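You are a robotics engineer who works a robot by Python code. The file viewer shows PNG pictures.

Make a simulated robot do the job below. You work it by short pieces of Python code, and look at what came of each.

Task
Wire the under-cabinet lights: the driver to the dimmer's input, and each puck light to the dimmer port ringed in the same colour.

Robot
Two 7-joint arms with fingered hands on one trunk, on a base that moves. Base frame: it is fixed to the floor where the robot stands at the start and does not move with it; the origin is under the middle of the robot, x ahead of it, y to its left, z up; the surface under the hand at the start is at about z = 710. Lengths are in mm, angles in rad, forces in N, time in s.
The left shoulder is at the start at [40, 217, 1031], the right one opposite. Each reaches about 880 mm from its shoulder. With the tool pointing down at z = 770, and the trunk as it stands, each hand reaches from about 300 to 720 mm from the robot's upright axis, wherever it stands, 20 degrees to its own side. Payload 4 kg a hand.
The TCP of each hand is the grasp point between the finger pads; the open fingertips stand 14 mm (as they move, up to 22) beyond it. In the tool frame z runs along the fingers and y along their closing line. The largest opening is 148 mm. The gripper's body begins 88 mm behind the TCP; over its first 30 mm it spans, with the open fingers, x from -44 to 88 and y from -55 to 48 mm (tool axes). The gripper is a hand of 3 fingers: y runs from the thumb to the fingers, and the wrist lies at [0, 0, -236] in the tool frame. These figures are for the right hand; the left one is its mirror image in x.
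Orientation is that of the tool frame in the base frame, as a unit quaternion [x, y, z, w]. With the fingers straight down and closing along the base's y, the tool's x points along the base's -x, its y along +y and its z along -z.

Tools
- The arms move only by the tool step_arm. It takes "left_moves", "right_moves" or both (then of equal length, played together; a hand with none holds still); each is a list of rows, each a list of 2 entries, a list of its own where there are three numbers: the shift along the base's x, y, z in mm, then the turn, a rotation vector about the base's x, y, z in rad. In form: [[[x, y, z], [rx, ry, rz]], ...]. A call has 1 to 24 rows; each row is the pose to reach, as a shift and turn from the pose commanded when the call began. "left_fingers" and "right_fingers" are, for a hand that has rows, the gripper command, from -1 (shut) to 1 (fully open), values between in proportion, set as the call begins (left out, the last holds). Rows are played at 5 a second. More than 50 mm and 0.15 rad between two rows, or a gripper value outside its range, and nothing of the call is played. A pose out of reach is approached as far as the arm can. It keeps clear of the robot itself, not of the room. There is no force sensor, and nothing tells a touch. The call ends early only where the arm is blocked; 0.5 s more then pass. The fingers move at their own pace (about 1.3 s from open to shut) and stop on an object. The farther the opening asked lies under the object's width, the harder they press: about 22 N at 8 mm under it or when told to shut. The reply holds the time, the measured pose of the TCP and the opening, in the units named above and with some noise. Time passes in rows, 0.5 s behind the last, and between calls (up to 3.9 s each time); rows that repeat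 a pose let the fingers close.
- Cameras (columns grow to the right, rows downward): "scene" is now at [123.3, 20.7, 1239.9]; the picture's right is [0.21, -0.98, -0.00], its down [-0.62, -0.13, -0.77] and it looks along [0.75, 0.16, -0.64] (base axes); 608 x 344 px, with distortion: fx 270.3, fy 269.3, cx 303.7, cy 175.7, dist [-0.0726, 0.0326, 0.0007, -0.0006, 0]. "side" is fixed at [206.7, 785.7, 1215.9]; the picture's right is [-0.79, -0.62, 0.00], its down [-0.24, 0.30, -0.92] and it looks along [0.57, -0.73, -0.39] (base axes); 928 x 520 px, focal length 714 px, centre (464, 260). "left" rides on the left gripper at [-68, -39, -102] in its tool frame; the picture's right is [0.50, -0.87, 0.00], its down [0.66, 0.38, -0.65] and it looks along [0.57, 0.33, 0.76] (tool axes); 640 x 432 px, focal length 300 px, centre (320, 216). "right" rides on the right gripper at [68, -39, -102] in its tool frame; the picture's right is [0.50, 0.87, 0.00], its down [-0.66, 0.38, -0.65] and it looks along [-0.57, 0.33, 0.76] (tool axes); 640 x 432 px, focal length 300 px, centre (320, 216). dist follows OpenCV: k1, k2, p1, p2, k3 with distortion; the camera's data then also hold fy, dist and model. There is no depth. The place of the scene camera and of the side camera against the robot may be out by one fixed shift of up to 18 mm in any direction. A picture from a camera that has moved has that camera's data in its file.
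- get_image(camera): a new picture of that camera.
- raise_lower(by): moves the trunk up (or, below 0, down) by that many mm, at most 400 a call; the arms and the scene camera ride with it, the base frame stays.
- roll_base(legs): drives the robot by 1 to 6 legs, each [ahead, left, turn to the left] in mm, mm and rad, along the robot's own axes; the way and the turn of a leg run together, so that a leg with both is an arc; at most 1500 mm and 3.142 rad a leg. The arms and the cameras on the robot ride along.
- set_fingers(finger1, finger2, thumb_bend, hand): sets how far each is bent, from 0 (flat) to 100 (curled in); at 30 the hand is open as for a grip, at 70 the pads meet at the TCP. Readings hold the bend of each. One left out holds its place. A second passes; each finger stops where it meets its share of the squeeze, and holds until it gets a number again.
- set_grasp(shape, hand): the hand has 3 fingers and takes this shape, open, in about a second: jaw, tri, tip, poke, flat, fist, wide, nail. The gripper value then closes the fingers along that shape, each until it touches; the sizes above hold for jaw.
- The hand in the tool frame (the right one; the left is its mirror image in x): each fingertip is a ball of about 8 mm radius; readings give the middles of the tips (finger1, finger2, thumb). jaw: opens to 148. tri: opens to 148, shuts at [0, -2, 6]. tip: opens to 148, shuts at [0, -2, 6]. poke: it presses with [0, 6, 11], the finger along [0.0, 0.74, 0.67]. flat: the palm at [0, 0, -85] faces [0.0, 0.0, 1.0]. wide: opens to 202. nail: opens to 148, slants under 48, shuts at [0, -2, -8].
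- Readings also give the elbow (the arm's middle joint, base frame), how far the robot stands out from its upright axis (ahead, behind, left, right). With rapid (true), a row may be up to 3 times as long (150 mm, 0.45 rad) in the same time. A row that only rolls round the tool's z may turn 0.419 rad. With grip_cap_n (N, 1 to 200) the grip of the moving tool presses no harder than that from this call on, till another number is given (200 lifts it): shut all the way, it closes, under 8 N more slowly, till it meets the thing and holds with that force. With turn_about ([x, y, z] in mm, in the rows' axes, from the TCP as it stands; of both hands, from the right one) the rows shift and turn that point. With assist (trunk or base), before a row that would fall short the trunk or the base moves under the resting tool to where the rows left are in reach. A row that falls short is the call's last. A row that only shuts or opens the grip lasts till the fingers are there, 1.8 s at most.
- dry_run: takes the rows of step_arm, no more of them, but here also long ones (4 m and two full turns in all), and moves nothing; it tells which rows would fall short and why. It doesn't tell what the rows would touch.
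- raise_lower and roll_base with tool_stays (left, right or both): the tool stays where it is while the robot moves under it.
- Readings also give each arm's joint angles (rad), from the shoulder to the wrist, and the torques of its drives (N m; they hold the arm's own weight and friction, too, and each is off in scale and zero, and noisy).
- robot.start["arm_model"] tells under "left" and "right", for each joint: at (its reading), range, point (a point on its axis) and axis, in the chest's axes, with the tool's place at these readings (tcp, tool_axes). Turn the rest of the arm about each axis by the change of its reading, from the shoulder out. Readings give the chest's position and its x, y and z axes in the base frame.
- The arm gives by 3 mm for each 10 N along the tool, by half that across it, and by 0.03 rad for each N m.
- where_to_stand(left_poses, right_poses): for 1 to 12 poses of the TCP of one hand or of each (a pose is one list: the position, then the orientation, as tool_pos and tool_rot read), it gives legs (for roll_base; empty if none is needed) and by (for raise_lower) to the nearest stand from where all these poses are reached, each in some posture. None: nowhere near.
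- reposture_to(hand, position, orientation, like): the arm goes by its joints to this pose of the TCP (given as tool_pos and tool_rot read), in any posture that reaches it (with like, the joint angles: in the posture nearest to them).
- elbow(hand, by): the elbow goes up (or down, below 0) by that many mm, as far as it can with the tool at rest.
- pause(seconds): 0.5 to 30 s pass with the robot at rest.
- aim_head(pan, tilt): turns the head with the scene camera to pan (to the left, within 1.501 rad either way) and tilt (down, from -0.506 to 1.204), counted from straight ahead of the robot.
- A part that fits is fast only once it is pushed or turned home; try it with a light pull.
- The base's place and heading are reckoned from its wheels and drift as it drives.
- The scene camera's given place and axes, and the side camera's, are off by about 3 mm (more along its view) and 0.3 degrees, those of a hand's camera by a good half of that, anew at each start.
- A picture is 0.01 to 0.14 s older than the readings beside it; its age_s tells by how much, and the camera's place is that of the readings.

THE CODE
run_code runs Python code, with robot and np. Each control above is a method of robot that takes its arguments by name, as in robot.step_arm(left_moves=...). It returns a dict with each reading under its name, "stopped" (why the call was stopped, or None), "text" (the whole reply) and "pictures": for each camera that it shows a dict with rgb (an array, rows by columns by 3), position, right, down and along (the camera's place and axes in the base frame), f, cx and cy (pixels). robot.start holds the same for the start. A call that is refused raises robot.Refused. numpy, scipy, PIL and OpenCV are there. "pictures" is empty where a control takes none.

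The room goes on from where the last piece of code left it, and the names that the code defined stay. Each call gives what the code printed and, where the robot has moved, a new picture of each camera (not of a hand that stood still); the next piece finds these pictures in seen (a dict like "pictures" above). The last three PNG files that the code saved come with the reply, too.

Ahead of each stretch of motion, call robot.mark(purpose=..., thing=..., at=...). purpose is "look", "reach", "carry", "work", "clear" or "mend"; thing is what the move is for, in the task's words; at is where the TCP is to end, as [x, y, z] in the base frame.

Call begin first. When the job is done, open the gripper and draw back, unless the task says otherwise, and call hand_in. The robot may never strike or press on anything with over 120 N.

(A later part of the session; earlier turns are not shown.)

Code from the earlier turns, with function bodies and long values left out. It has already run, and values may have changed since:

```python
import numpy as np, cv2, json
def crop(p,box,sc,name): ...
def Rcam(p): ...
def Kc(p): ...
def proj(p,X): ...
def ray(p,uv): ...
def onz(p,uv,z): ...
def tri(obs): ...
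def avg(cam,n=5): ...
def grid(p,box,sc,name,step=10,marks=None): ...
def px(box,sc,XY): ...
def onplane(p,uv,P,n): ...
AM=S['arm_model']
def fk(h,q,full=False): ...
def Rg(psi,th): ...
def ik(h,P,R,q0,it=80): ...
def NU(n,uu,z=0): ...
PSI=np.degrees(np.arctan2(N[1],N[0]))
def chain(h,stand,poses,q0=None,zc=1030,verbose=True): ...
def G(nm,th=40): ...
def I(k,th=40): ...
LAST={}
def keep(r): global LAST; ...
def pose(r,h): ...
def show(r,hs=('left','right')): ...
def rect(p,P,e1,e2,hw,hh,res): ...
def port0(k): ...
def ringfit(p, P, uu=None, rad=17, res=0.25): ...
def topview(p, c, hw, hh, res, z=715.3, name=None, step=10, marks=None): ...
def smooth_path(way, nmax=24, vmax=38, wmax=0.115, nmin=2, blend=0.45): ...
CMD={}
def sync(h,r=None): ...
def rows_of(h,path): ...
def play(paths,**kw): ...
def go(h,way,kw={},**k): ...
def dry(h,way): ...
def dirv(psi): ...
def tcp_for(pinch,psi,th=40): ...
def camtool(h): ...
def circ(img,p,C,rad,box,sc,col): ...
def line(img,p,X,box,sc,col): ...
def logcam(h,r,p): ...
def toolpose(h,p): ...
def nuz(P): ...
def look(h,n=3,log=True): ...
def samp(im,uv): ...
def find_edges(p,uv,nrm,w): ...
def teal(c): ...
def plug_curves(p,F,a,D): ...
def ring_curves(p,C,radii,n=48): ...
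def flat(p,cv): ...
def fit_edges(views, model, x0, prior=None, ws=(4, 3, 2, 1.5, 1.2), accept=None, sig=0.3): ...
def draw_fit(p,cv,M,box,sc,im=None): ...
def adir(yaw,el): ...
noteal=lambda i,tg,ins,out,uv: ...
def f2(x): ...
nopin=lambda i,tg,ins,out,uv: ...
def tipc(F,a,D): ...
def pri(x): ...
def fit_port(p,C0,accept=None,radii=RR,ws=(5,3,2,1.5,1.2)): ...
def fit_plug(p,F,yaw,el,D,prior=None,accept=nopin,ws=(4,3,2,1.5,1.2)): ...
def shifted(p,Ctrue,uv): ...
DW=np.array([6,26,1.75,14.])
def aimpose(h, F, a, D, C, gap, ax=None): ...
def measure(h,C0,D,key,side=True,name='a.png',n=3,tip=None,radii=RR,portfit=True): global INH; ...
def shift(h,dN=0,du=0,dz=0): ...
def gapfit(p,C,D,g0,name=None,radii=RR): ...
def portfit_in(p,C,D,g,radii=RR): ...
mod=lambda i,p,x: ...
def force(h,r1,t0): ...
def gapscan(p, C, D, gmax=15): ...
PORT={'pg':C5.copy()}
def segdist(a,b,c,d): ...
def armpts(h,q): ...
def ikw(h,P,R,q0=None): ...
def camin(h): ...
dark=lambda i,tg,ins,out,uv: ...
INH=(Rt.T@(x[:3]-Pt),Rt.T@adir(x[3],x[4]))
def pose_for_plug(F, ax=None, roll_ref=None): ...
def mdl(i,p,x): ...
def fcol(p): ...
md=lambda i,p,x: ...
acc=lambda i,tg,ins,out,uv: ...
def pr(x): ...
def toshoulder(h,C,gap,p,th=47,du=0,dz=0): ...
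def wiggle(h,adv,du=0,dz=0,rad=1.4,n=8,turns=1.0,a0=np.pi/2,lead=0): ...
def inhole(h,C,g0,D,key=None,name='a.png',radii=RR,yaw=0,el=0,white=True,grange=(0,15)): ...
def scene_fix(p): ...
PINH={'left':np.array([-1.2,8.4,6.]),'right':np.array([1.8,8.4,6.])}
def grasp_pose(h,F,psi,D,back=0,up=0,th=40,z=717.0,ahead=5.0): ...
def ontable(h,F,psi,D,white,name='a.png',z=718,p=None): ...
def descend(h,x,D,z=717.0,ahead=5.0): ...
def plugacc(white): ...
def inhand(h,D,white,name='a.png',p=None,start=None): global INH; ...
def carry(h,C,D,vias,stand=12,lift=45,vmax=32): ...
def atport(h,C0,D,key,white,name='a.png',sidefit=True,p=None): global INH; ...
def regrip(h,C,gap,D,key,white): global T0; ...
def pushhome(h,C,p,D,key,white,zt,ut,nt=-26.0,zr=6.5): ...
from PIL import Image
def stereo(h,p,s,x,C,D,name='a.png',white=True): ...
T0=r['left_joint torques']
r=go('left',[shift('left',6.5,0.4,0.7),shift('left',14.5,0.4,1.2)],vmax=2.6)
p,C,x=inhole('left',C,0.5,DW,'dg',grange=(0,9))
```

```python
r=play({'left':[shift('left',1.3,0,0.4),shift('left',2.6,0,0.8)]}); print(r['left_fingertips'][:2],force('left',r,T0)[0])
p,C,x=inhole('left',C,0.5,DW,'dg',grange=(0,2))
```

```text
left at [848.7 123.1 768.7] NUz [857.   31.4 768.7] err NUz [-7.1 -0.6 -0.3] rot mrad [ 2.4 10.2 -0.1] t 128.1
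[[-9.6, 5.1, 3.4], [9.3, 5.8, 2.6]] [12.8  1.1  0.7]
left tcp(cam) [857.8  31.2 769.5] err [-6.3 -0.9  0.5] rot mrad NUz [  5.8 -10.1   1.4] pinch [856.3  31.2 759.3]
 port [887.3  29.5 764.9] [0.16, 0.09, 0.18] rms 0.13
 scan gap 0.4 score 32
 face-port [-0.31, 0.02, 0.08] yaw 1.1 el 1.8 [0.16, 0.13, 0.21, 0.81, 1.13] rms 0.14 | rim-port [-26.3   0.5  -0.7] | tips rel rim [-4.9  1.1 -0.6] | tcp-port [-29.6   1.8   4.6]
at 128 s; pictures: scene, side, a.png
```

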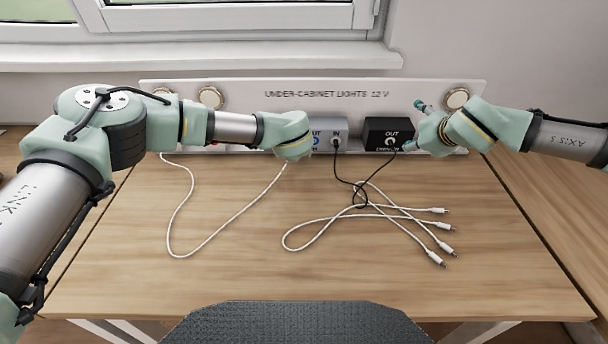

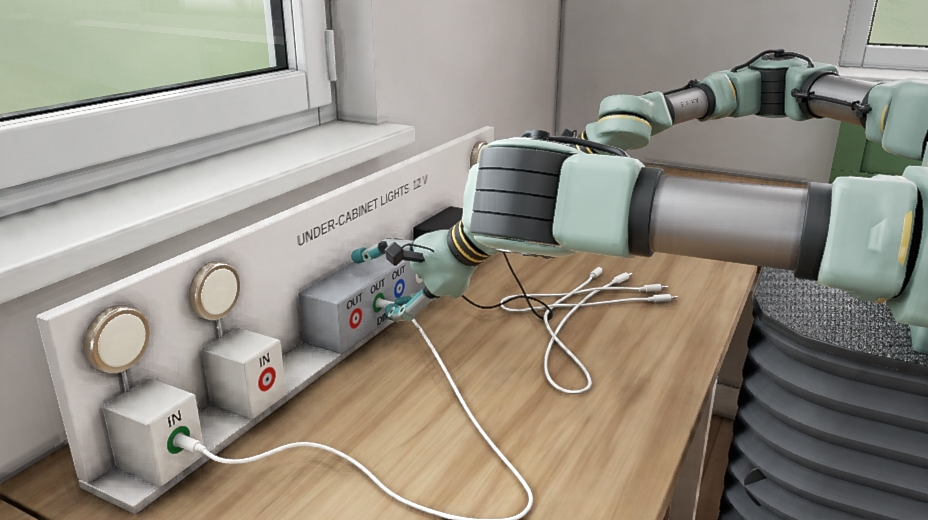

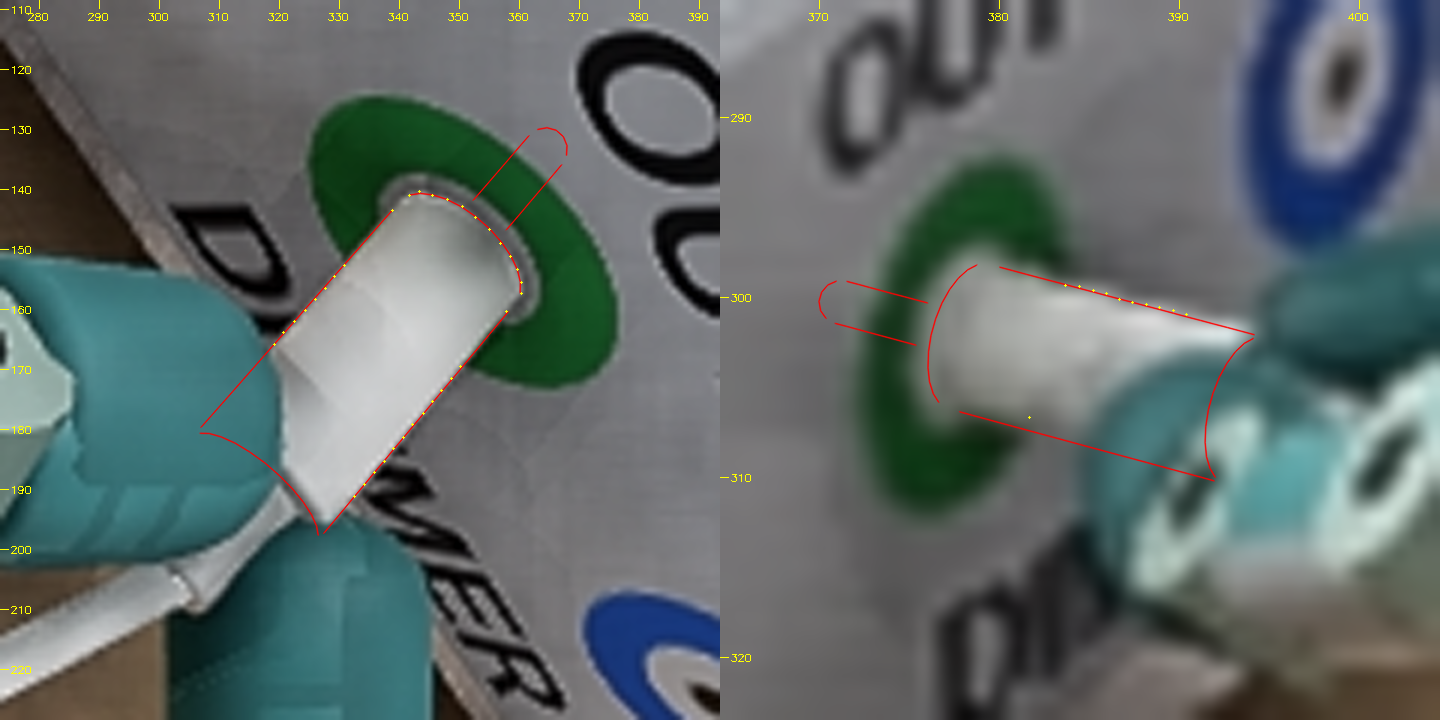

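```python
robot.mark(purpose='clear',thing="plug in the dimmer's green port",at=(CMD['left'][0]+NU(-40,0,50)).tolist())
r=keep(robot.set_fingers(finger1=63,finger2=63,hand='left'))
p,C,x=inhole('left',C,0.4,DW,'dg',grange=(0,2))
PORT['dg']=C.copy()
ps=scene_fix(avg('scene',6))
topview(ps,(680,30),480,270,0.7,z=713,name='b.png',step=50)
```

```text
left tcp(cam) [864.2  30.9 770.4] err [ 0.1 -1.2  1.4] rot mrad NUz [ 5.1 -2.1 -0.3] pinch [862.8  30.9 760.2]
 port [887.3  29.6 764.6] [0.15, 0.09, 0.19] rms 0.12
 scan gap 0.4 score 24
 face-port [-0.26, -0.03, 0.0] yaw 0.8 el 0.8 [0.14, 0.13, 0.21, 0.61, 0.89] rms 0.13 | rim-port [-26.3   0.3  -0.4] | tips rel rim [-0.5  1.5 -5.8] | tcp-port [-23.2   1.3   5.8]
at 129 s; pictures: scene, left, side, a.png, b.png
```

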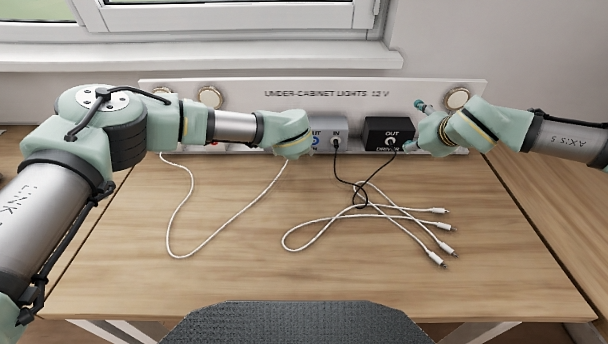

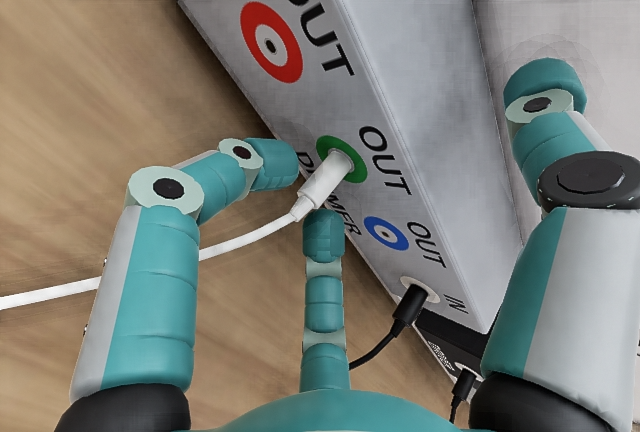

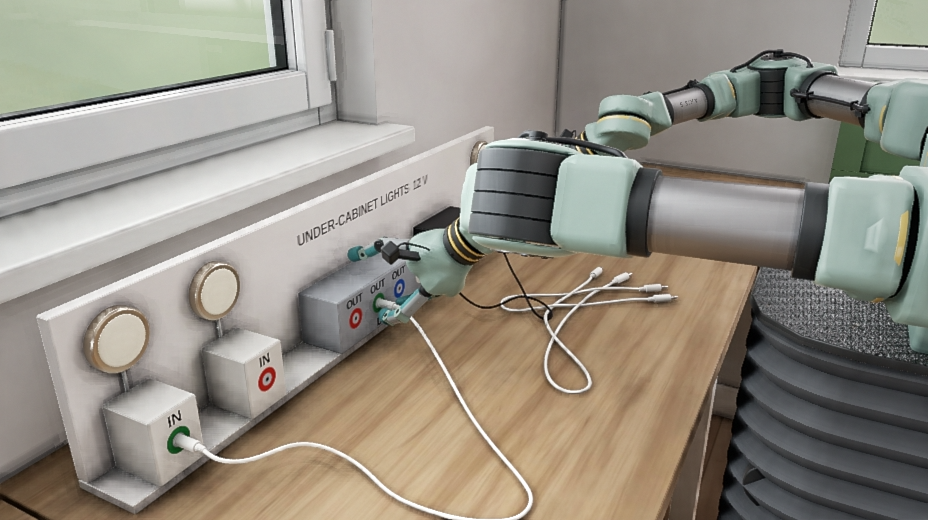

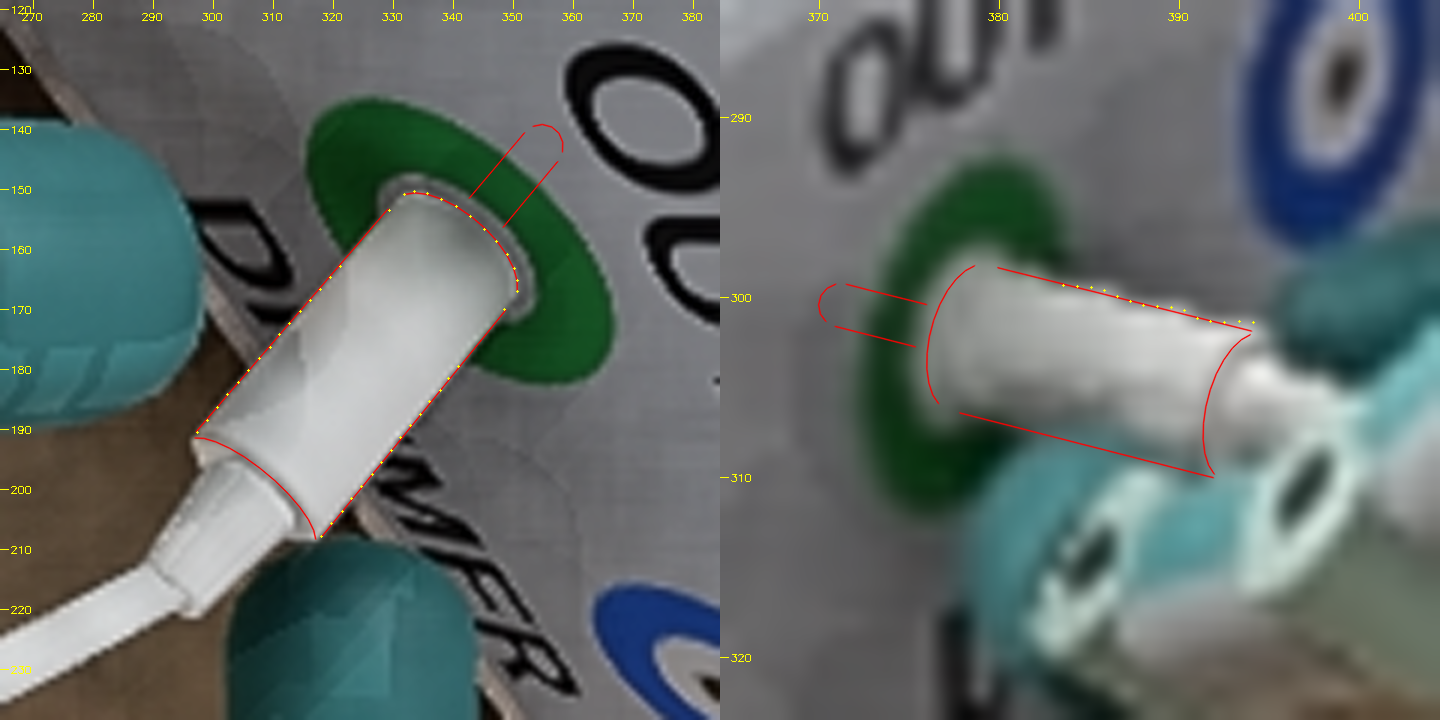

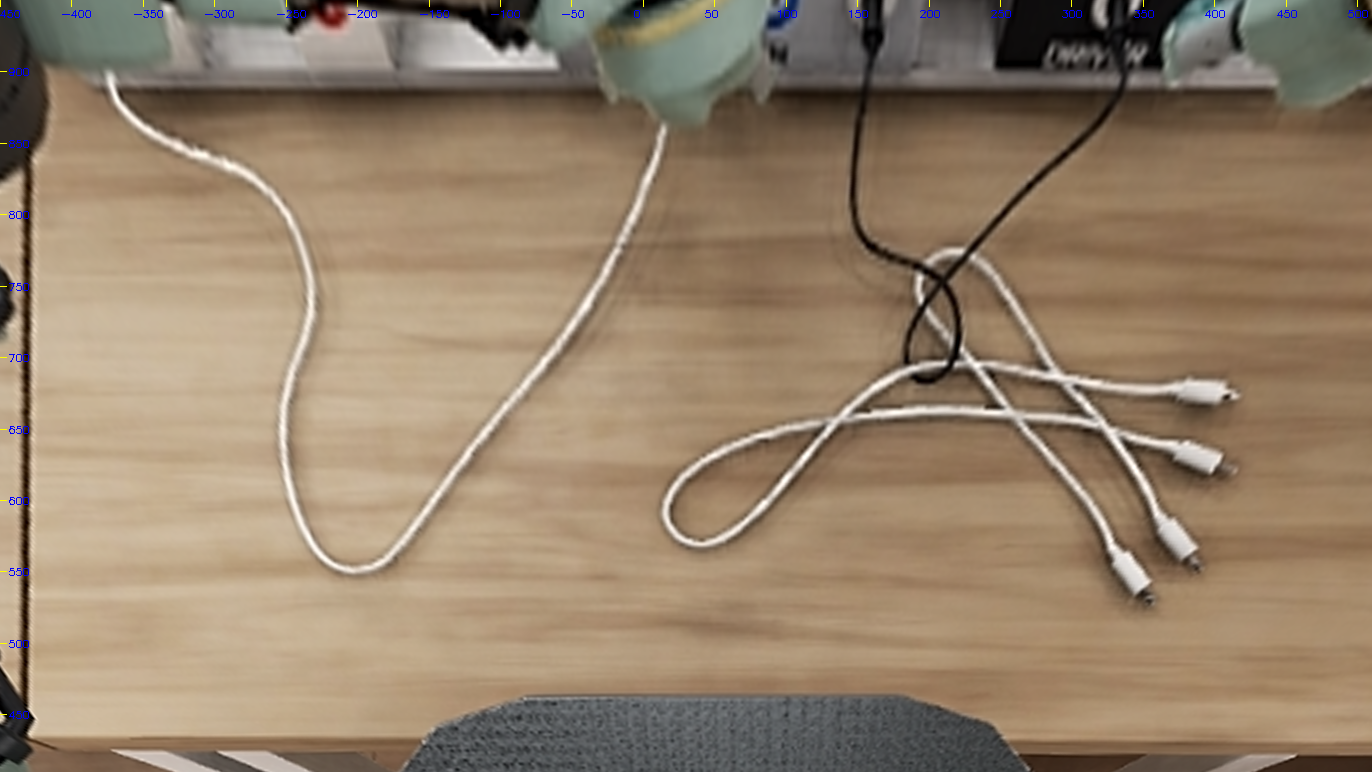

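```python
O=avg('side',1)['position']; print(nuz(O))
def segd(a,b,c,d):
    s=np.linspace(0,1,60)[:,None]; A=a+(b-a)*s; B=c+(d-c)*np.linspace(0,1,200)[:,None]
    return np.linalg.norm(A[:,None]-B[None],axis=2).min()
tg={'dr':NU(870,-23,764),'db':NU(870,88,764),'pb':NU(870,486,764),'A1':NU(570,375,717)}
for (n_,u_,z_,ps_,th_) in [(560,-330,830,10,55),(600,-330,810,0,50),(620,-300,800,-10,47),(650,-350,800,0,47),(560,-250,820,-20,47),(600,-380,800,10,50),(700,-200,1060,-50,25)]:
    P,R=tcp_for(NU(n_,u_,z_),ps_,th_); q,e1,e2=ikw('left',P,R); pts=armpts('left',q)
    cam=P+R@np.array([-68,-39,-102]); th=P+R@np.array([0,-82,5])
    print((n_,u_,z_,ps_,th_),'err %.1f %.3f'%(e1,e2),np.round(q,2),'elbow',nuz(pts[1]).round(),'wrist',nuz(pts[2]).round())
    print('    ',{k:[int(segd(pts[i],pts[i+1],O,T)) for i in range(3)]+[int(segd(cam,th,O,T))] for k,T in tg.items()})
```

```text
[ 344.5 -735.8 1215.9]
(560, -330, 830, 10, 55) err 45.7 0.177 [ 2.2  1.8 -2.4  2.5 -2.8  1.2  0.8] elbow [ 163. -525.  981.] wrist [ 385. -356.  968.]
     {'dr': [326, 205, 163, 62], 'db': [321, 188, 162, 78], 'pb': [310, 162, 161, 150], 'A1': [245, 81, 81, 142]}
(600, -330, 810, 0, 50) err 0.0 0.000 [ 1.7  1.6 -1.9  2.4 -2.7  0.9  0.7] elbow [ 206. -530. 1024.] wrist [ 423. -362.  972.]
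     {'dr': [268, 169, 133, 63], 'db': [263, 152, 133, 95], 'pb': [250, 133, 133, 173], 'A1': [205, 69, 69, 194]}
(620, -300, 800, -10, 47) err 0.0 0.000 [ 1.7  1.5 -2.   2.3 -2.4  0.8  0.5] elbow [ 244. -527. 1029.] wrist [ 460. -360.  971.]
     {'dr': [235, 139, 121, 54], 'db': [229, 122, 116, 87], 'pb': [216, 114, 114, 180], 'A1': [170, 71, 76, 216]}
(650, -350, 800, 0, 47) err 0.0 0.000 [ 1.8  1.5 -2.   2.2 -2.5  0.8  0.6] elbow [ 251. -526. 1031.] wrist [ 482. -381.  971.]
     {'dr': [229, 112, 100, 89], 'db': [223, 99, 97, 124], 'pb': [209, 110, 110, 208], 'A1': [163, 79, 97, 246]}
(560, -250, 820, -20, 47) err 0.0 0.000 [ 1.8  1.6 -1.9  2.5 -2.3  0.8  0.3] elbow [ 214. -530. 1026.] wrist [ 412. -336.  991.]
     {'dr': [261, 185, 156, 87], 'db': [255, 164, 146, 75], 'pb': [242, 128, 128, 130], 'A1': [197, 44, 44, 152]}
(600, -380, 800, 10, 50) err 0.0 0.000 [ 1.7  1.7 -2.   2.3 -2.8  0.9  0.8] elbow [ 191. -530. 1020.] wrist [ 420. -381.  962.]
     {'dr': [282, 167, 141, 101], 'db': [277, 154, 142, 133], 'pb': [264, 144, 144, 197], 'A1': [219, 86, 86, 209]}
(700, -200, 1060, -50, 25) err 0.0 0.000 [ 2.2  0.8 -1.9  1.4 -1.5  1.7 -1. ] elbow [ 417. -405. 1198.] wrist [ 653. -282. 1283.]
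     {'dr': [185, 185, 166, 228], 'db': [165, 165, 139, 198], 'pb': [110, 110, 133, 171], 'A1': [114, 120, 266, 313]}
at 129 s; pictures: none, as the robot has not moved
```

```python
FB1=NU(674,407,717); psB1=-82
FT=NU(503,397,717); psT=-127
FA1=NU(563,383,717); psA1=-132
seq=[('preB1',*grasp_pose('right',FB1,psB1,DW,32,35,th=42)),('B1',*grasp_pose('right',FB1,psB1,DW,th=42)),
('T',*grasp_pose('right',FT,psT,DW,th=42)),('preA1',*grasp_pose('right',FA1,psA1,DW,32,35,th=42)),('A1',*grasp_pose('right',FA1,psA1,DW,th=42)),
('pull',*tcp_for(NU(520,540,760),-100,42)),('v1',*tcp_for(NU(600,380,900),-60,42)),('v2',*tcp_for(NU(700,120,860),0,42)),('dr',*tcp_for(NU(845,-23,760),PSI,40))]
q=np.array(LAST['right_joint angles'])
print([np.round(r_,2) for r_ in AM['right']['range']])
for nm,P,R in seq:
    q,e1,e2=ikw('right',P,R,q); pts=armpts('right',q); print(nm,'err %.1f %.3f'%(e1,e2),np.round(q,2).tolist(),'elbow',nuz(pts[1]).round(),'wrist',nuz(pts[2]).round())
dry('right',[(P,R) for nm,P,R in seq])
```

```text
[array([-1.1,  3. ]), array([-0.4,  2.6]), array([-2.6,  2.6]), array([0. , 2.5]), array([-2.9,  2.9]), array([-2.9,  2.9]), array([-3.,  3.])]
preB1 err 0.0 0.000 [1.75, 0.41, -2.2, 1.56, -2.4, 2.08, 2.02] elbow [ 539.  392. 1077.] wrist [684. 199. 937.]
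B1 err 0.0 0.000 [1.7, 0.46, -2.24, 1.55, -2.41, 1.98, 2.06] elbow [ 534.  409. 1057.] wrist [683. 231. 902.]
T err 0.0 0.000 [1.6, 0.7, -2.06, 1.78, -2.24, 2.27, 2.64] elbow [ 493.  485. 1028.] wrist [634. 279. 902.]
preA1 err 0.0 0.000 [1.68, 0.48, -2.12, 1.36, -2.11, 2.33, 2.41] elbow [ 531.  416. 1054.] wrist [729. 257. 937.]
A1 err 0.0 0.000 [1.61, 0.57, -2.1, 1.45, -2.15, 2.26, 2.5] elbow [ 519.  442. 1031.] wrist [704. 277. 902.]
pull err 0.0 0.000 [1.93, 1.01, -2.37, 1.99, -2.56, 2.18, 2.12] elbow [ 404.  566. 1086.] wrist [574. 394. 945.]
v1 err 0.0 0.000 [2.22, 0.64, -2.24, 2.19, -2.41, 2.14, 1.85] elbow [ 453.  469. 1201.] wrist [ 548.  234. 1085.]
v2 err 0.0 0.000 [2.03, 0.26, -2.09, 2.05, -2.51, 1.57, 1.62] elbow [ 526.  337. 1179.] wrist [ 547.   92. 1045.]
dr err 0.0 0.000 [1.65, -0.12, -2.06, 1.08, -2.33, 1.16, 1.17] elbow [ 556.  198. 1047.] wrist [696. -23. 951.]
right hand would fall short: row 9 (row 9: the arm would meet the other arm; short by 224.0 mm and 0.175 rad; the last pose is in reach with the trunk moved by -100.0 mm; with assist the robot looks for a place from which the rows are in reach)
right fingertips at the last pose, as now bent (base frame): [[828.0, 157.0, 758.0], [821.0, 192.0, 758.0], [898.0, 188.0, 822.0]]
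at 129 s; pictures: scene, side
```

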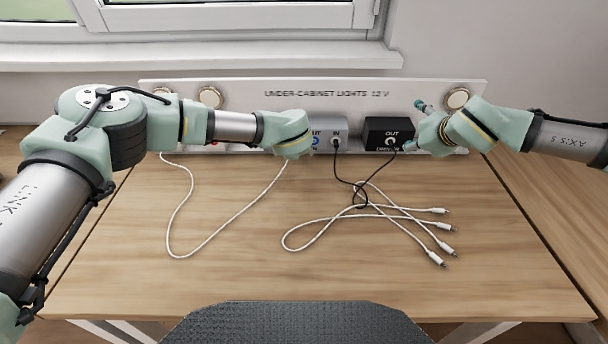

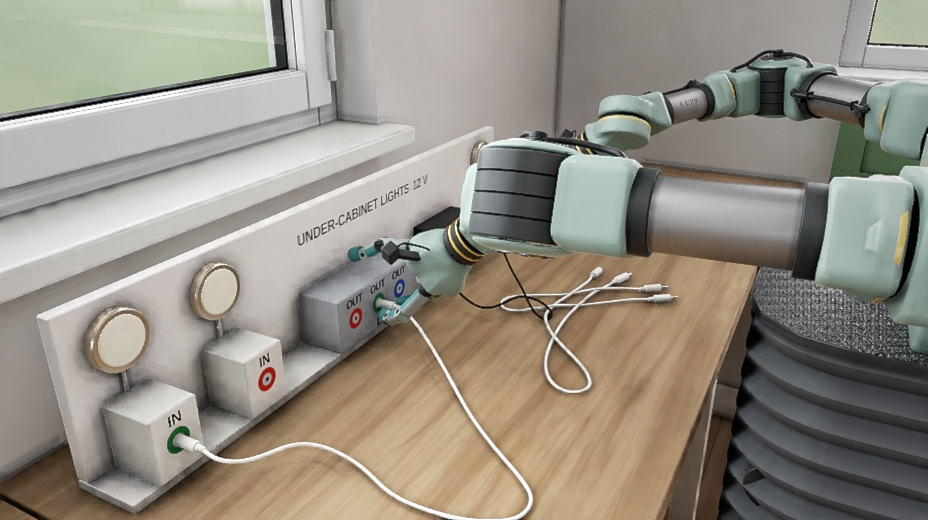

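```python
park=tcp_for(NU(640,-360,830),0,47)
robot.mark(purpose='clear',thing="plug in the dimmer's green port",at=park[0].tolist())
r=go('left',[shift('left',-8,0,50),tcp_for(NU(760,-100,850),8,47),park],vmax=42)
pre=grasp_pose('right',FB1,psB1,DW,32,35,th=42)
robot.mark(purpose='reach',thing="plug of the long cable, for the blue puck light",at=grasp_pose('right',FB1,psB1,DW,th=42)[0].tolist())
r=go('right',[tcp_for(NU(715,335,815),-50,44),pre],vmax=35,wmax=0.14)
xg=ontable('right',FB1,psB1,DW,True)
```

```text
left at [566.7 469.5 840.5] NUz [ 641.9 -360.   840.5] err NUz [ 0.5 -0.2  0.3] rot mrad [-0.6 -0.1  1.3] t 133.4
right at [ 731.1 -228.3  763.5] NUz [678.2 356.  763.5] err NUz [ 0.3 -0.4  1.4] rot mrad [-0.9 -3.9  1.2] t 137.2
right tcp(cam) [677.6 356.7 763.9] err [-0.3  0.4  1.8] rot mrad NUz [ 0.5  3.9 -0.1] pinch [677.7 354.5 753.8]
 plug [669.7 400.5 718.3] [-85.11, 0.14] [0.24, 0.28, 0.46, 0.51, 0.76] rms 0.11 n 36
at 137 s; pictures: scene, right, left, side, a.png
```

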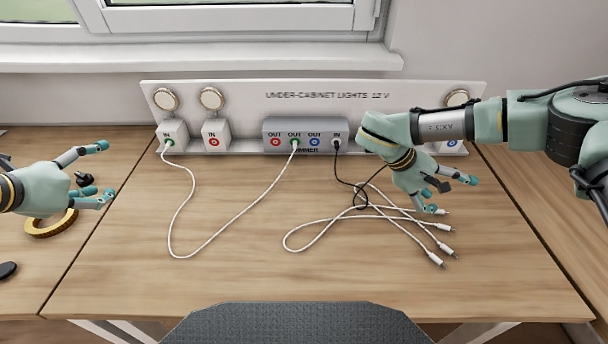

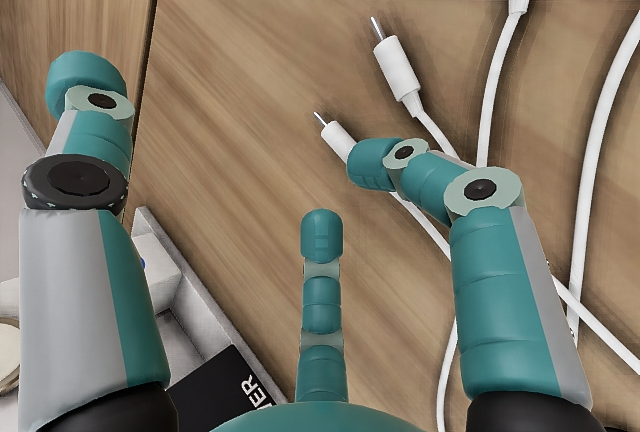

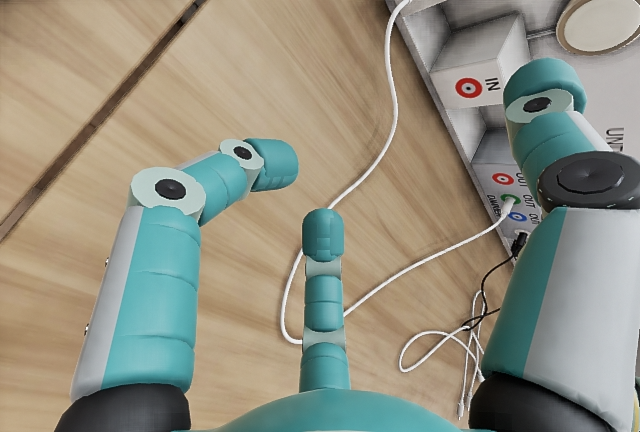

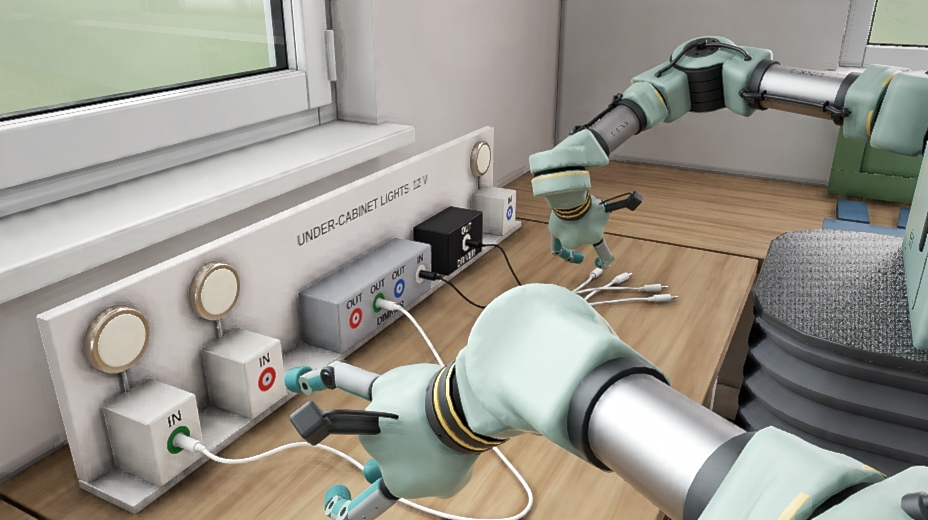

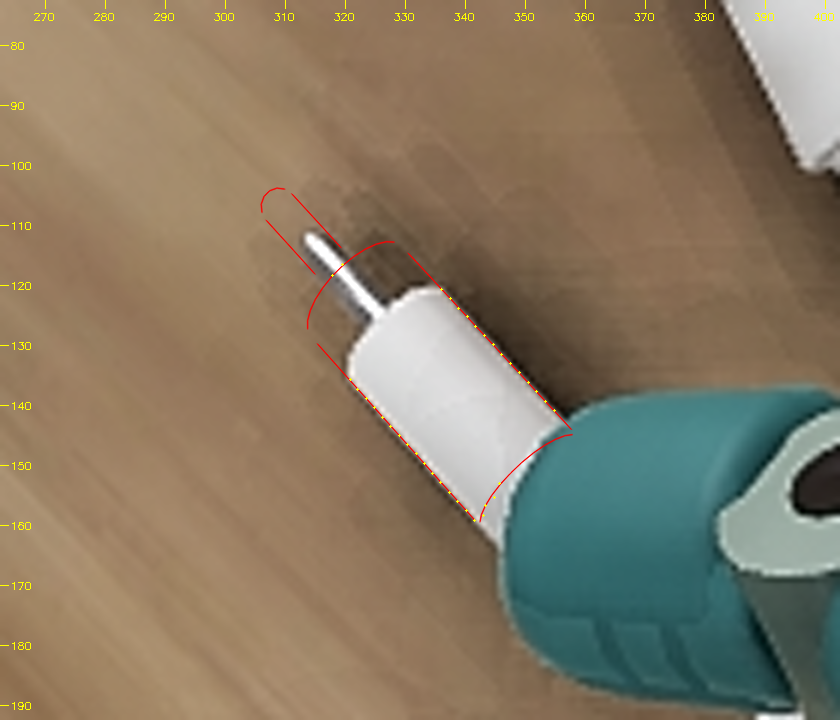

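```python
p=look('right',4)
xg=ontable('right',xg[:3]-dirv(xg[3])*8.5,xg[3],DW,True,p=p)
xB2=ontable('right',NU(620,388,717),-100,DW,True,p=p,name='b.png')
t1=topview(p,(630,320),130,130,0.33,z=714,step=20)
ps=scene_fix(avg('scene',6)); t2=topview(ps,(630,320),130,130,0.33,z=714,step=20)
Image.fromarray(np.hstack([t1,t2])).save('c.png')
```

```text
right tcp(cam) [677.6 356.7 763.9] err [-0.2  0.3  1.8] rot mrad NUz [ 0.4  3.8 -0. ] pinch [677.8 354.5 753.8]
 plug [670.3 394.3 718.3] [-84.9, -0.33] [0.26, 0.27, 0.52, 0.53, 0.91] rms 0.09 n 43
 plug [620.4 390.  720. ] [-104.23, 3.21] [0.06, 0.19, 0.32, 0.22, 0.58] rms 0.23 n 63
at 137 s; pictures: a.png, b.png, c.png
```

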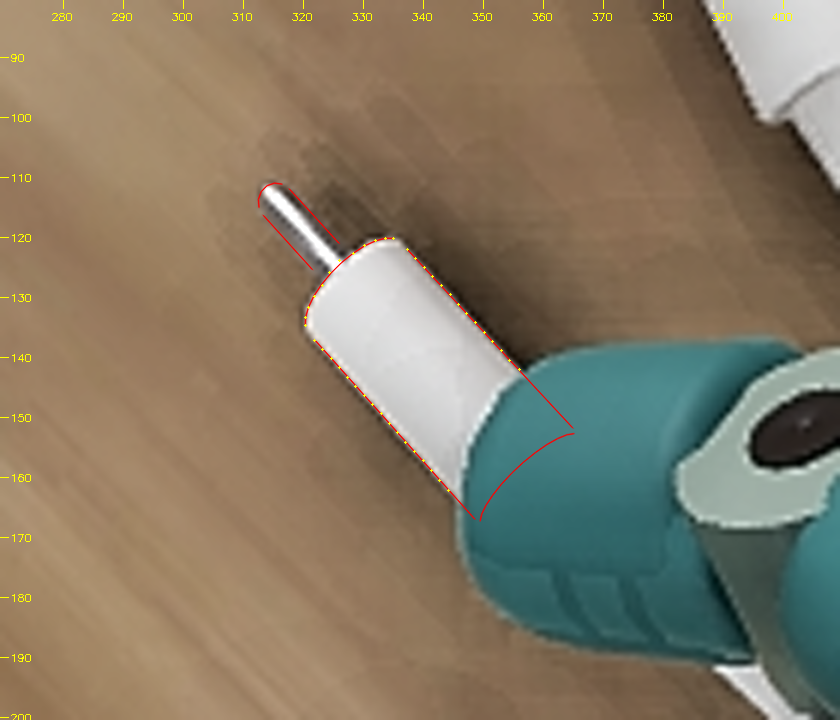

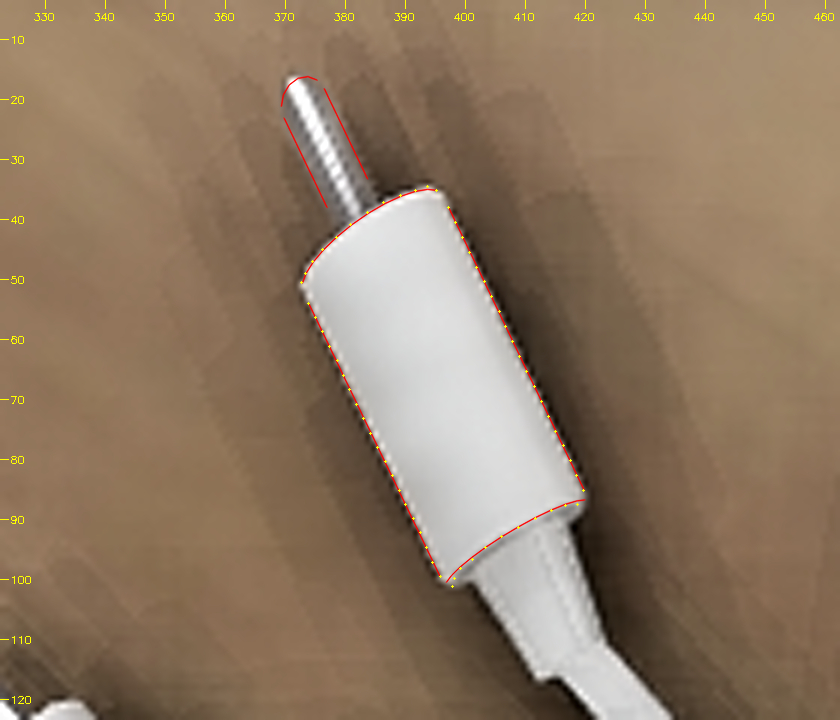

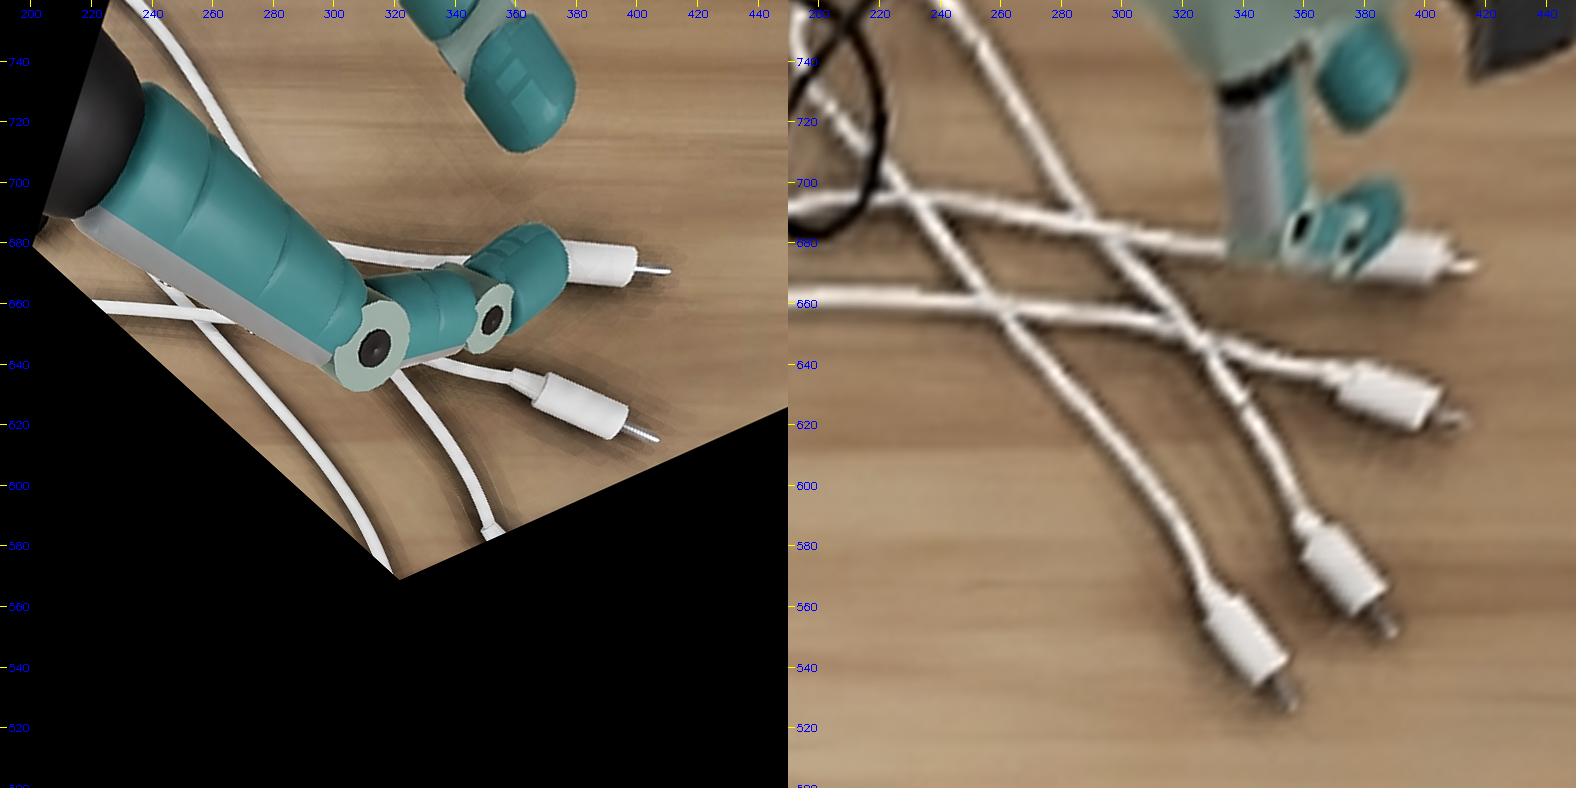

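```python
def pick(h,xg,D=DW,th=42,ahead=5.0,z=717.0):
    r=go(h,[grasp_pose(h,xg[:3],xg[3],D,4,14,th=th,ahead=ahead,z=z),grasp_pose(h,xg[:3],xg[3],D,th=th,ahead=ahead,z=z)],vmax=15)
    p=look(h,2); Pt,Rt=toolpose(h,p); d=dirv(xg[3]); l=dirv(xg[3]+90); pin=Pt+Rt@PINH[h]-xg[:3]
    print(' pinch rel face: along %.1f left %.1f up %.1f'%(pin@d,pin@l,pin[2]))
    return pin@d,pin@l,pin[2]
def shut(h,D=DW,n=2):
    for k in range(n):
        r=keep(robot.set_fingers(finger1=90,finger2=90,hand=h)); print(r[h+'_fingertips'][:2],r[h+'_bend'])
    return inhand(h,D,True)
e=pick('right',xg,ahead=5.5)
if abs(e[0]+20.5)<2.6 and abs(e[1])<3 and e[2]<2.5: p,x,M=shut('right')
```

```text
right at [ 731.6 -249.1  729.1] NUz [674.9 376.5 729.1] err NUz [1.2 0.2 2. ] rot mrad [-2.1 -5.5  3. ] t 138.8
right tcp(cam) [675.3 376.9 728.6] err [1.5 0.6 1.5] rot mrad NUz [0.4 4.6 4.8] pinch [675.5 374.7 718.5]
 pinch rel face: along -20.0 left 1.6 up 0.3
[[12.3, 5.9, 3.7], [-9.9, 3.4, 3.3]] [68.0, 70.0, 30.0]
[[11.7, 2.5, 3.0], [-8.8, -0.6, 0.1]] [69.0, 71.0, 30.0]
right tcp(cam) [674.  377.6 727. ] err [ 0.2  1.3 -0.1] rot mrad NUz [-1.9  1.6  2. ] pinch [674.2 375.4 716.9]
 plug [668.6 395.3 725. ] dyaw 1.7 del -0.6 [0.32, 0.33, 0.47, 0.71, 0.92] rms 0.23 inhand [  3.7 -12.1  13.6] tips behind face 17.7 above 0.6 col 311.0
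at 141 s; pictures: scene, right, side, a.png
```

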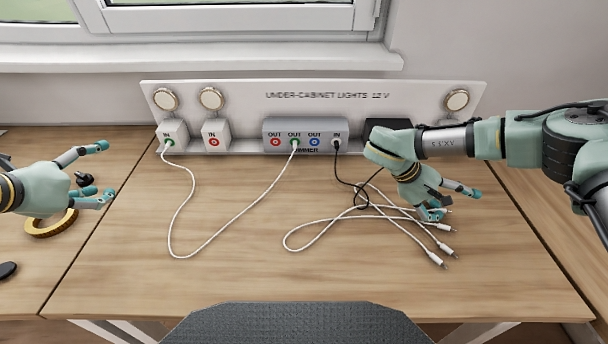

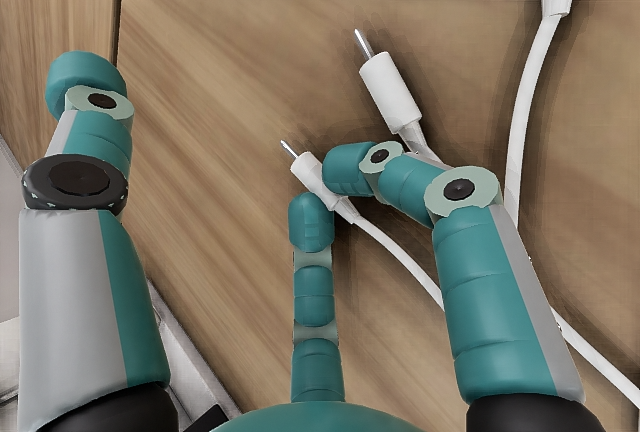

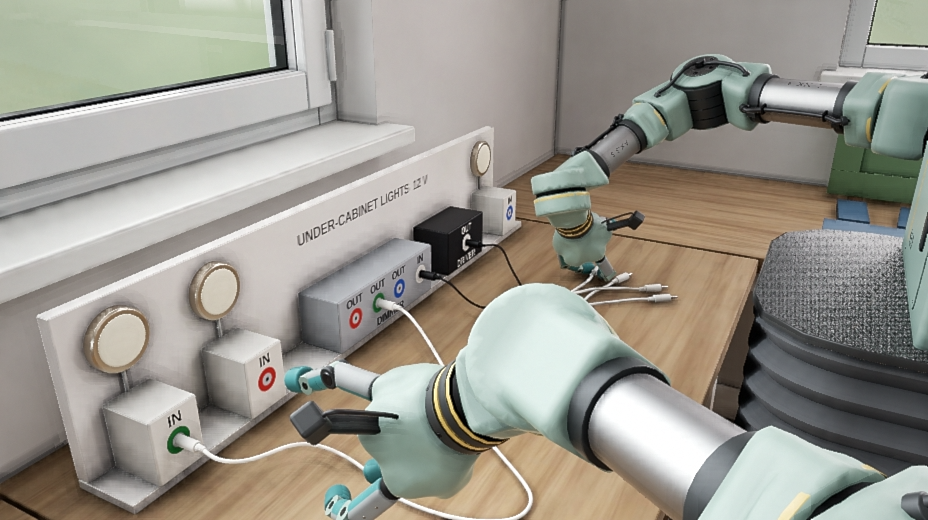

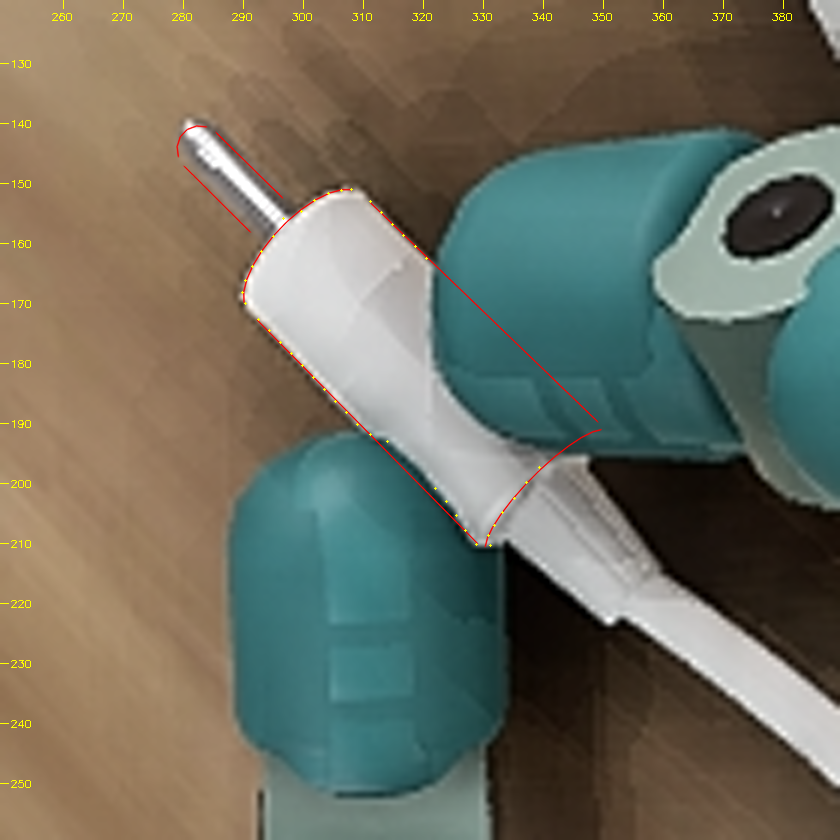

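```python
FT=NU(499,385,717); psT=-127
endT=grasp_pose('right',FT,psT,DW,th=42,z=717.8,ahead=5.5)
robot.mark(purpose='carry',thing="plug of the long cable, off the short cable that it pins down",at=endT[0].tolist())
way=[(CMD['right'][0]+NU(-3,-3,48),CMD['right'][1]),tcp_for(NU(600,362,770),-110,42),grasp_pose('right',FT,psT,DW,8,36,th=42,ahead=5.5),endT]
r=go('right',way,vmax=24)
p,x,M=inhand('right',DW,True,start=INH)
ps=scene_fix(avg('scene',6))
t1=topview(p,(600,300),170,170,0.45,z=714,step=20); t2=topview(ps,(600,300),170,170,0.45,z=714,step=20)
Image.fromarray(np.hstack([t1,t2])).save('c.png')
```

```text
right at [ 573.1 -274.6  730.2] NUz [514.4 373.1 730.2] err NUz [ 0.8 -0.8  2.3] rot mrad [-2.9 -1.  -0.8] t 143.6
right tcp(cam) [513.6 374.5 728.4] err [-0.   0.5  0.5] rot mrad NUz [-3.4  2.3 -0.1] pinch [515.3 373.  718.3]
 plug [498.2 384.4 725.5] dyaw -0.9 del 0.8 [0.09, 0.69, 0.65, 0.98, 1.41] rms 0.29 inhand [  3.2 -11.5  14.3] tips behind face 18.2 above 1.2 col 311.5
at 144 s; pictures: scene, right, side, a.png, c.png
```

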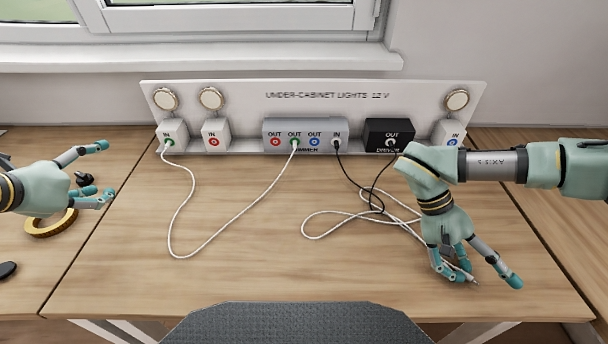

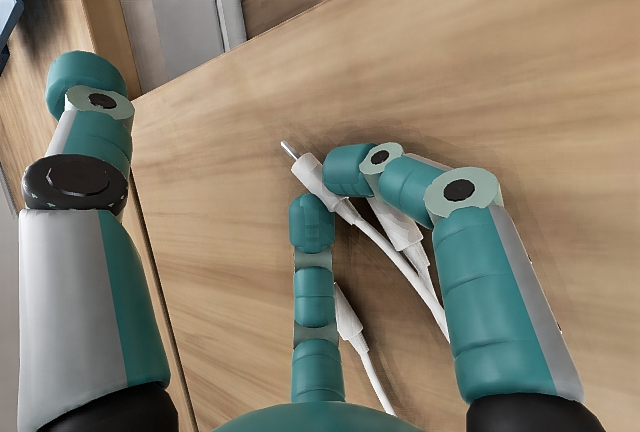

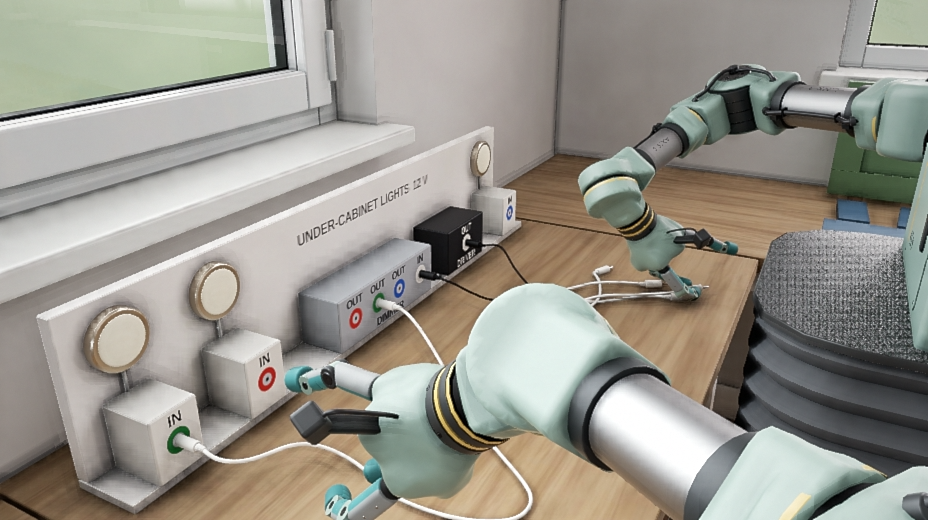

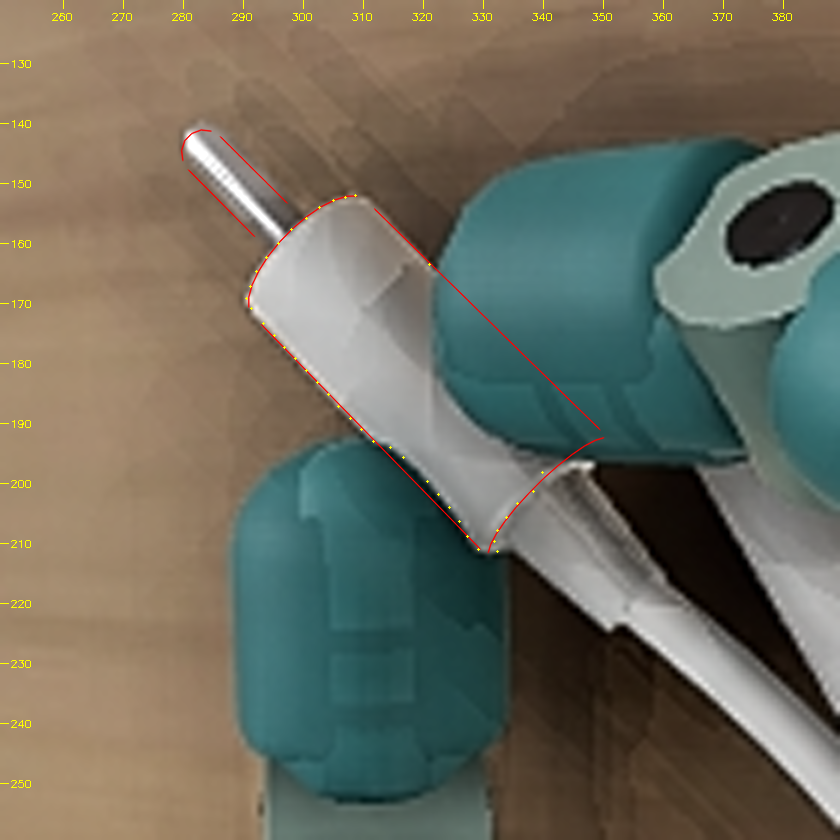

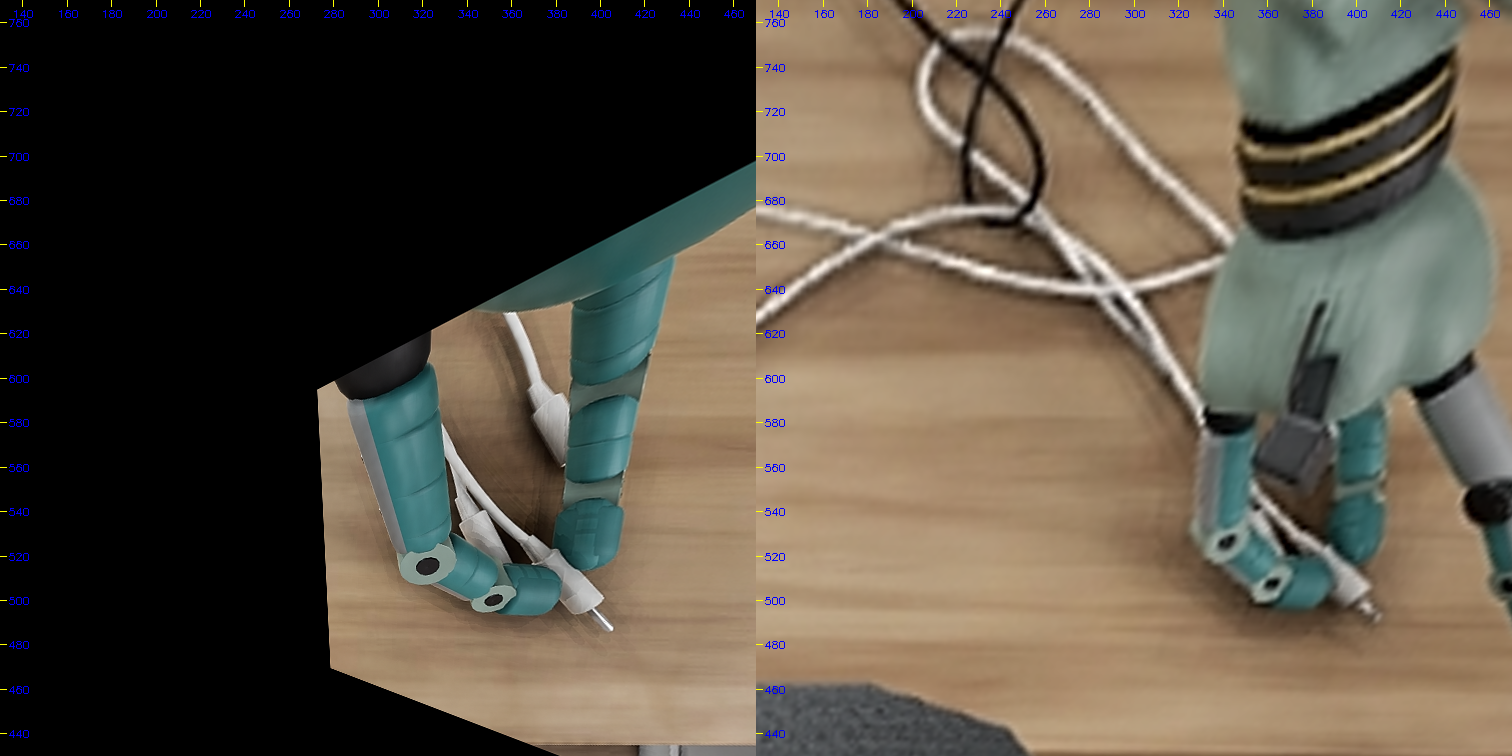

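```python
FT=NU(499,417,717); psT=-116
endT=grasp_pose('right',FT,psT,DW,th=42,z=717.8,ahead=5.5)
robot.mark(purpose='carry',thing="plug of the long cable, off the short cable that it pins down",at=endT[0].tolist())
r=go('right',[endT],vmax=14,wmax=0.08)
p=look('right',3); ps=scene_fix(avg('scene',6))
t1=topview(p,(600,300),170,170,0.45,z=714,step=20); t2=topview(ps,(600,300),170,170,0.45,z=714,step=20)
Image.fromarray(np.hstack([t1,t2])).save('c.png')
```

```text
right at [ 575.8 -305.2  727.3] NUz [511.6 403.7 727.3] err NUz [ 0.3  0.4 -0.6] rot mrad [-2.4 -1.4 -1.5] t 145.3
right tcp(cam) [511.6 403.9 728.3] err [0.3 0.6 0.4] rot mrad NUz [-1.7 -1.8 -0.8] pinch [512.9 402.2 718.2]
at 146 s; pictures: scene, right, side, c.png
```

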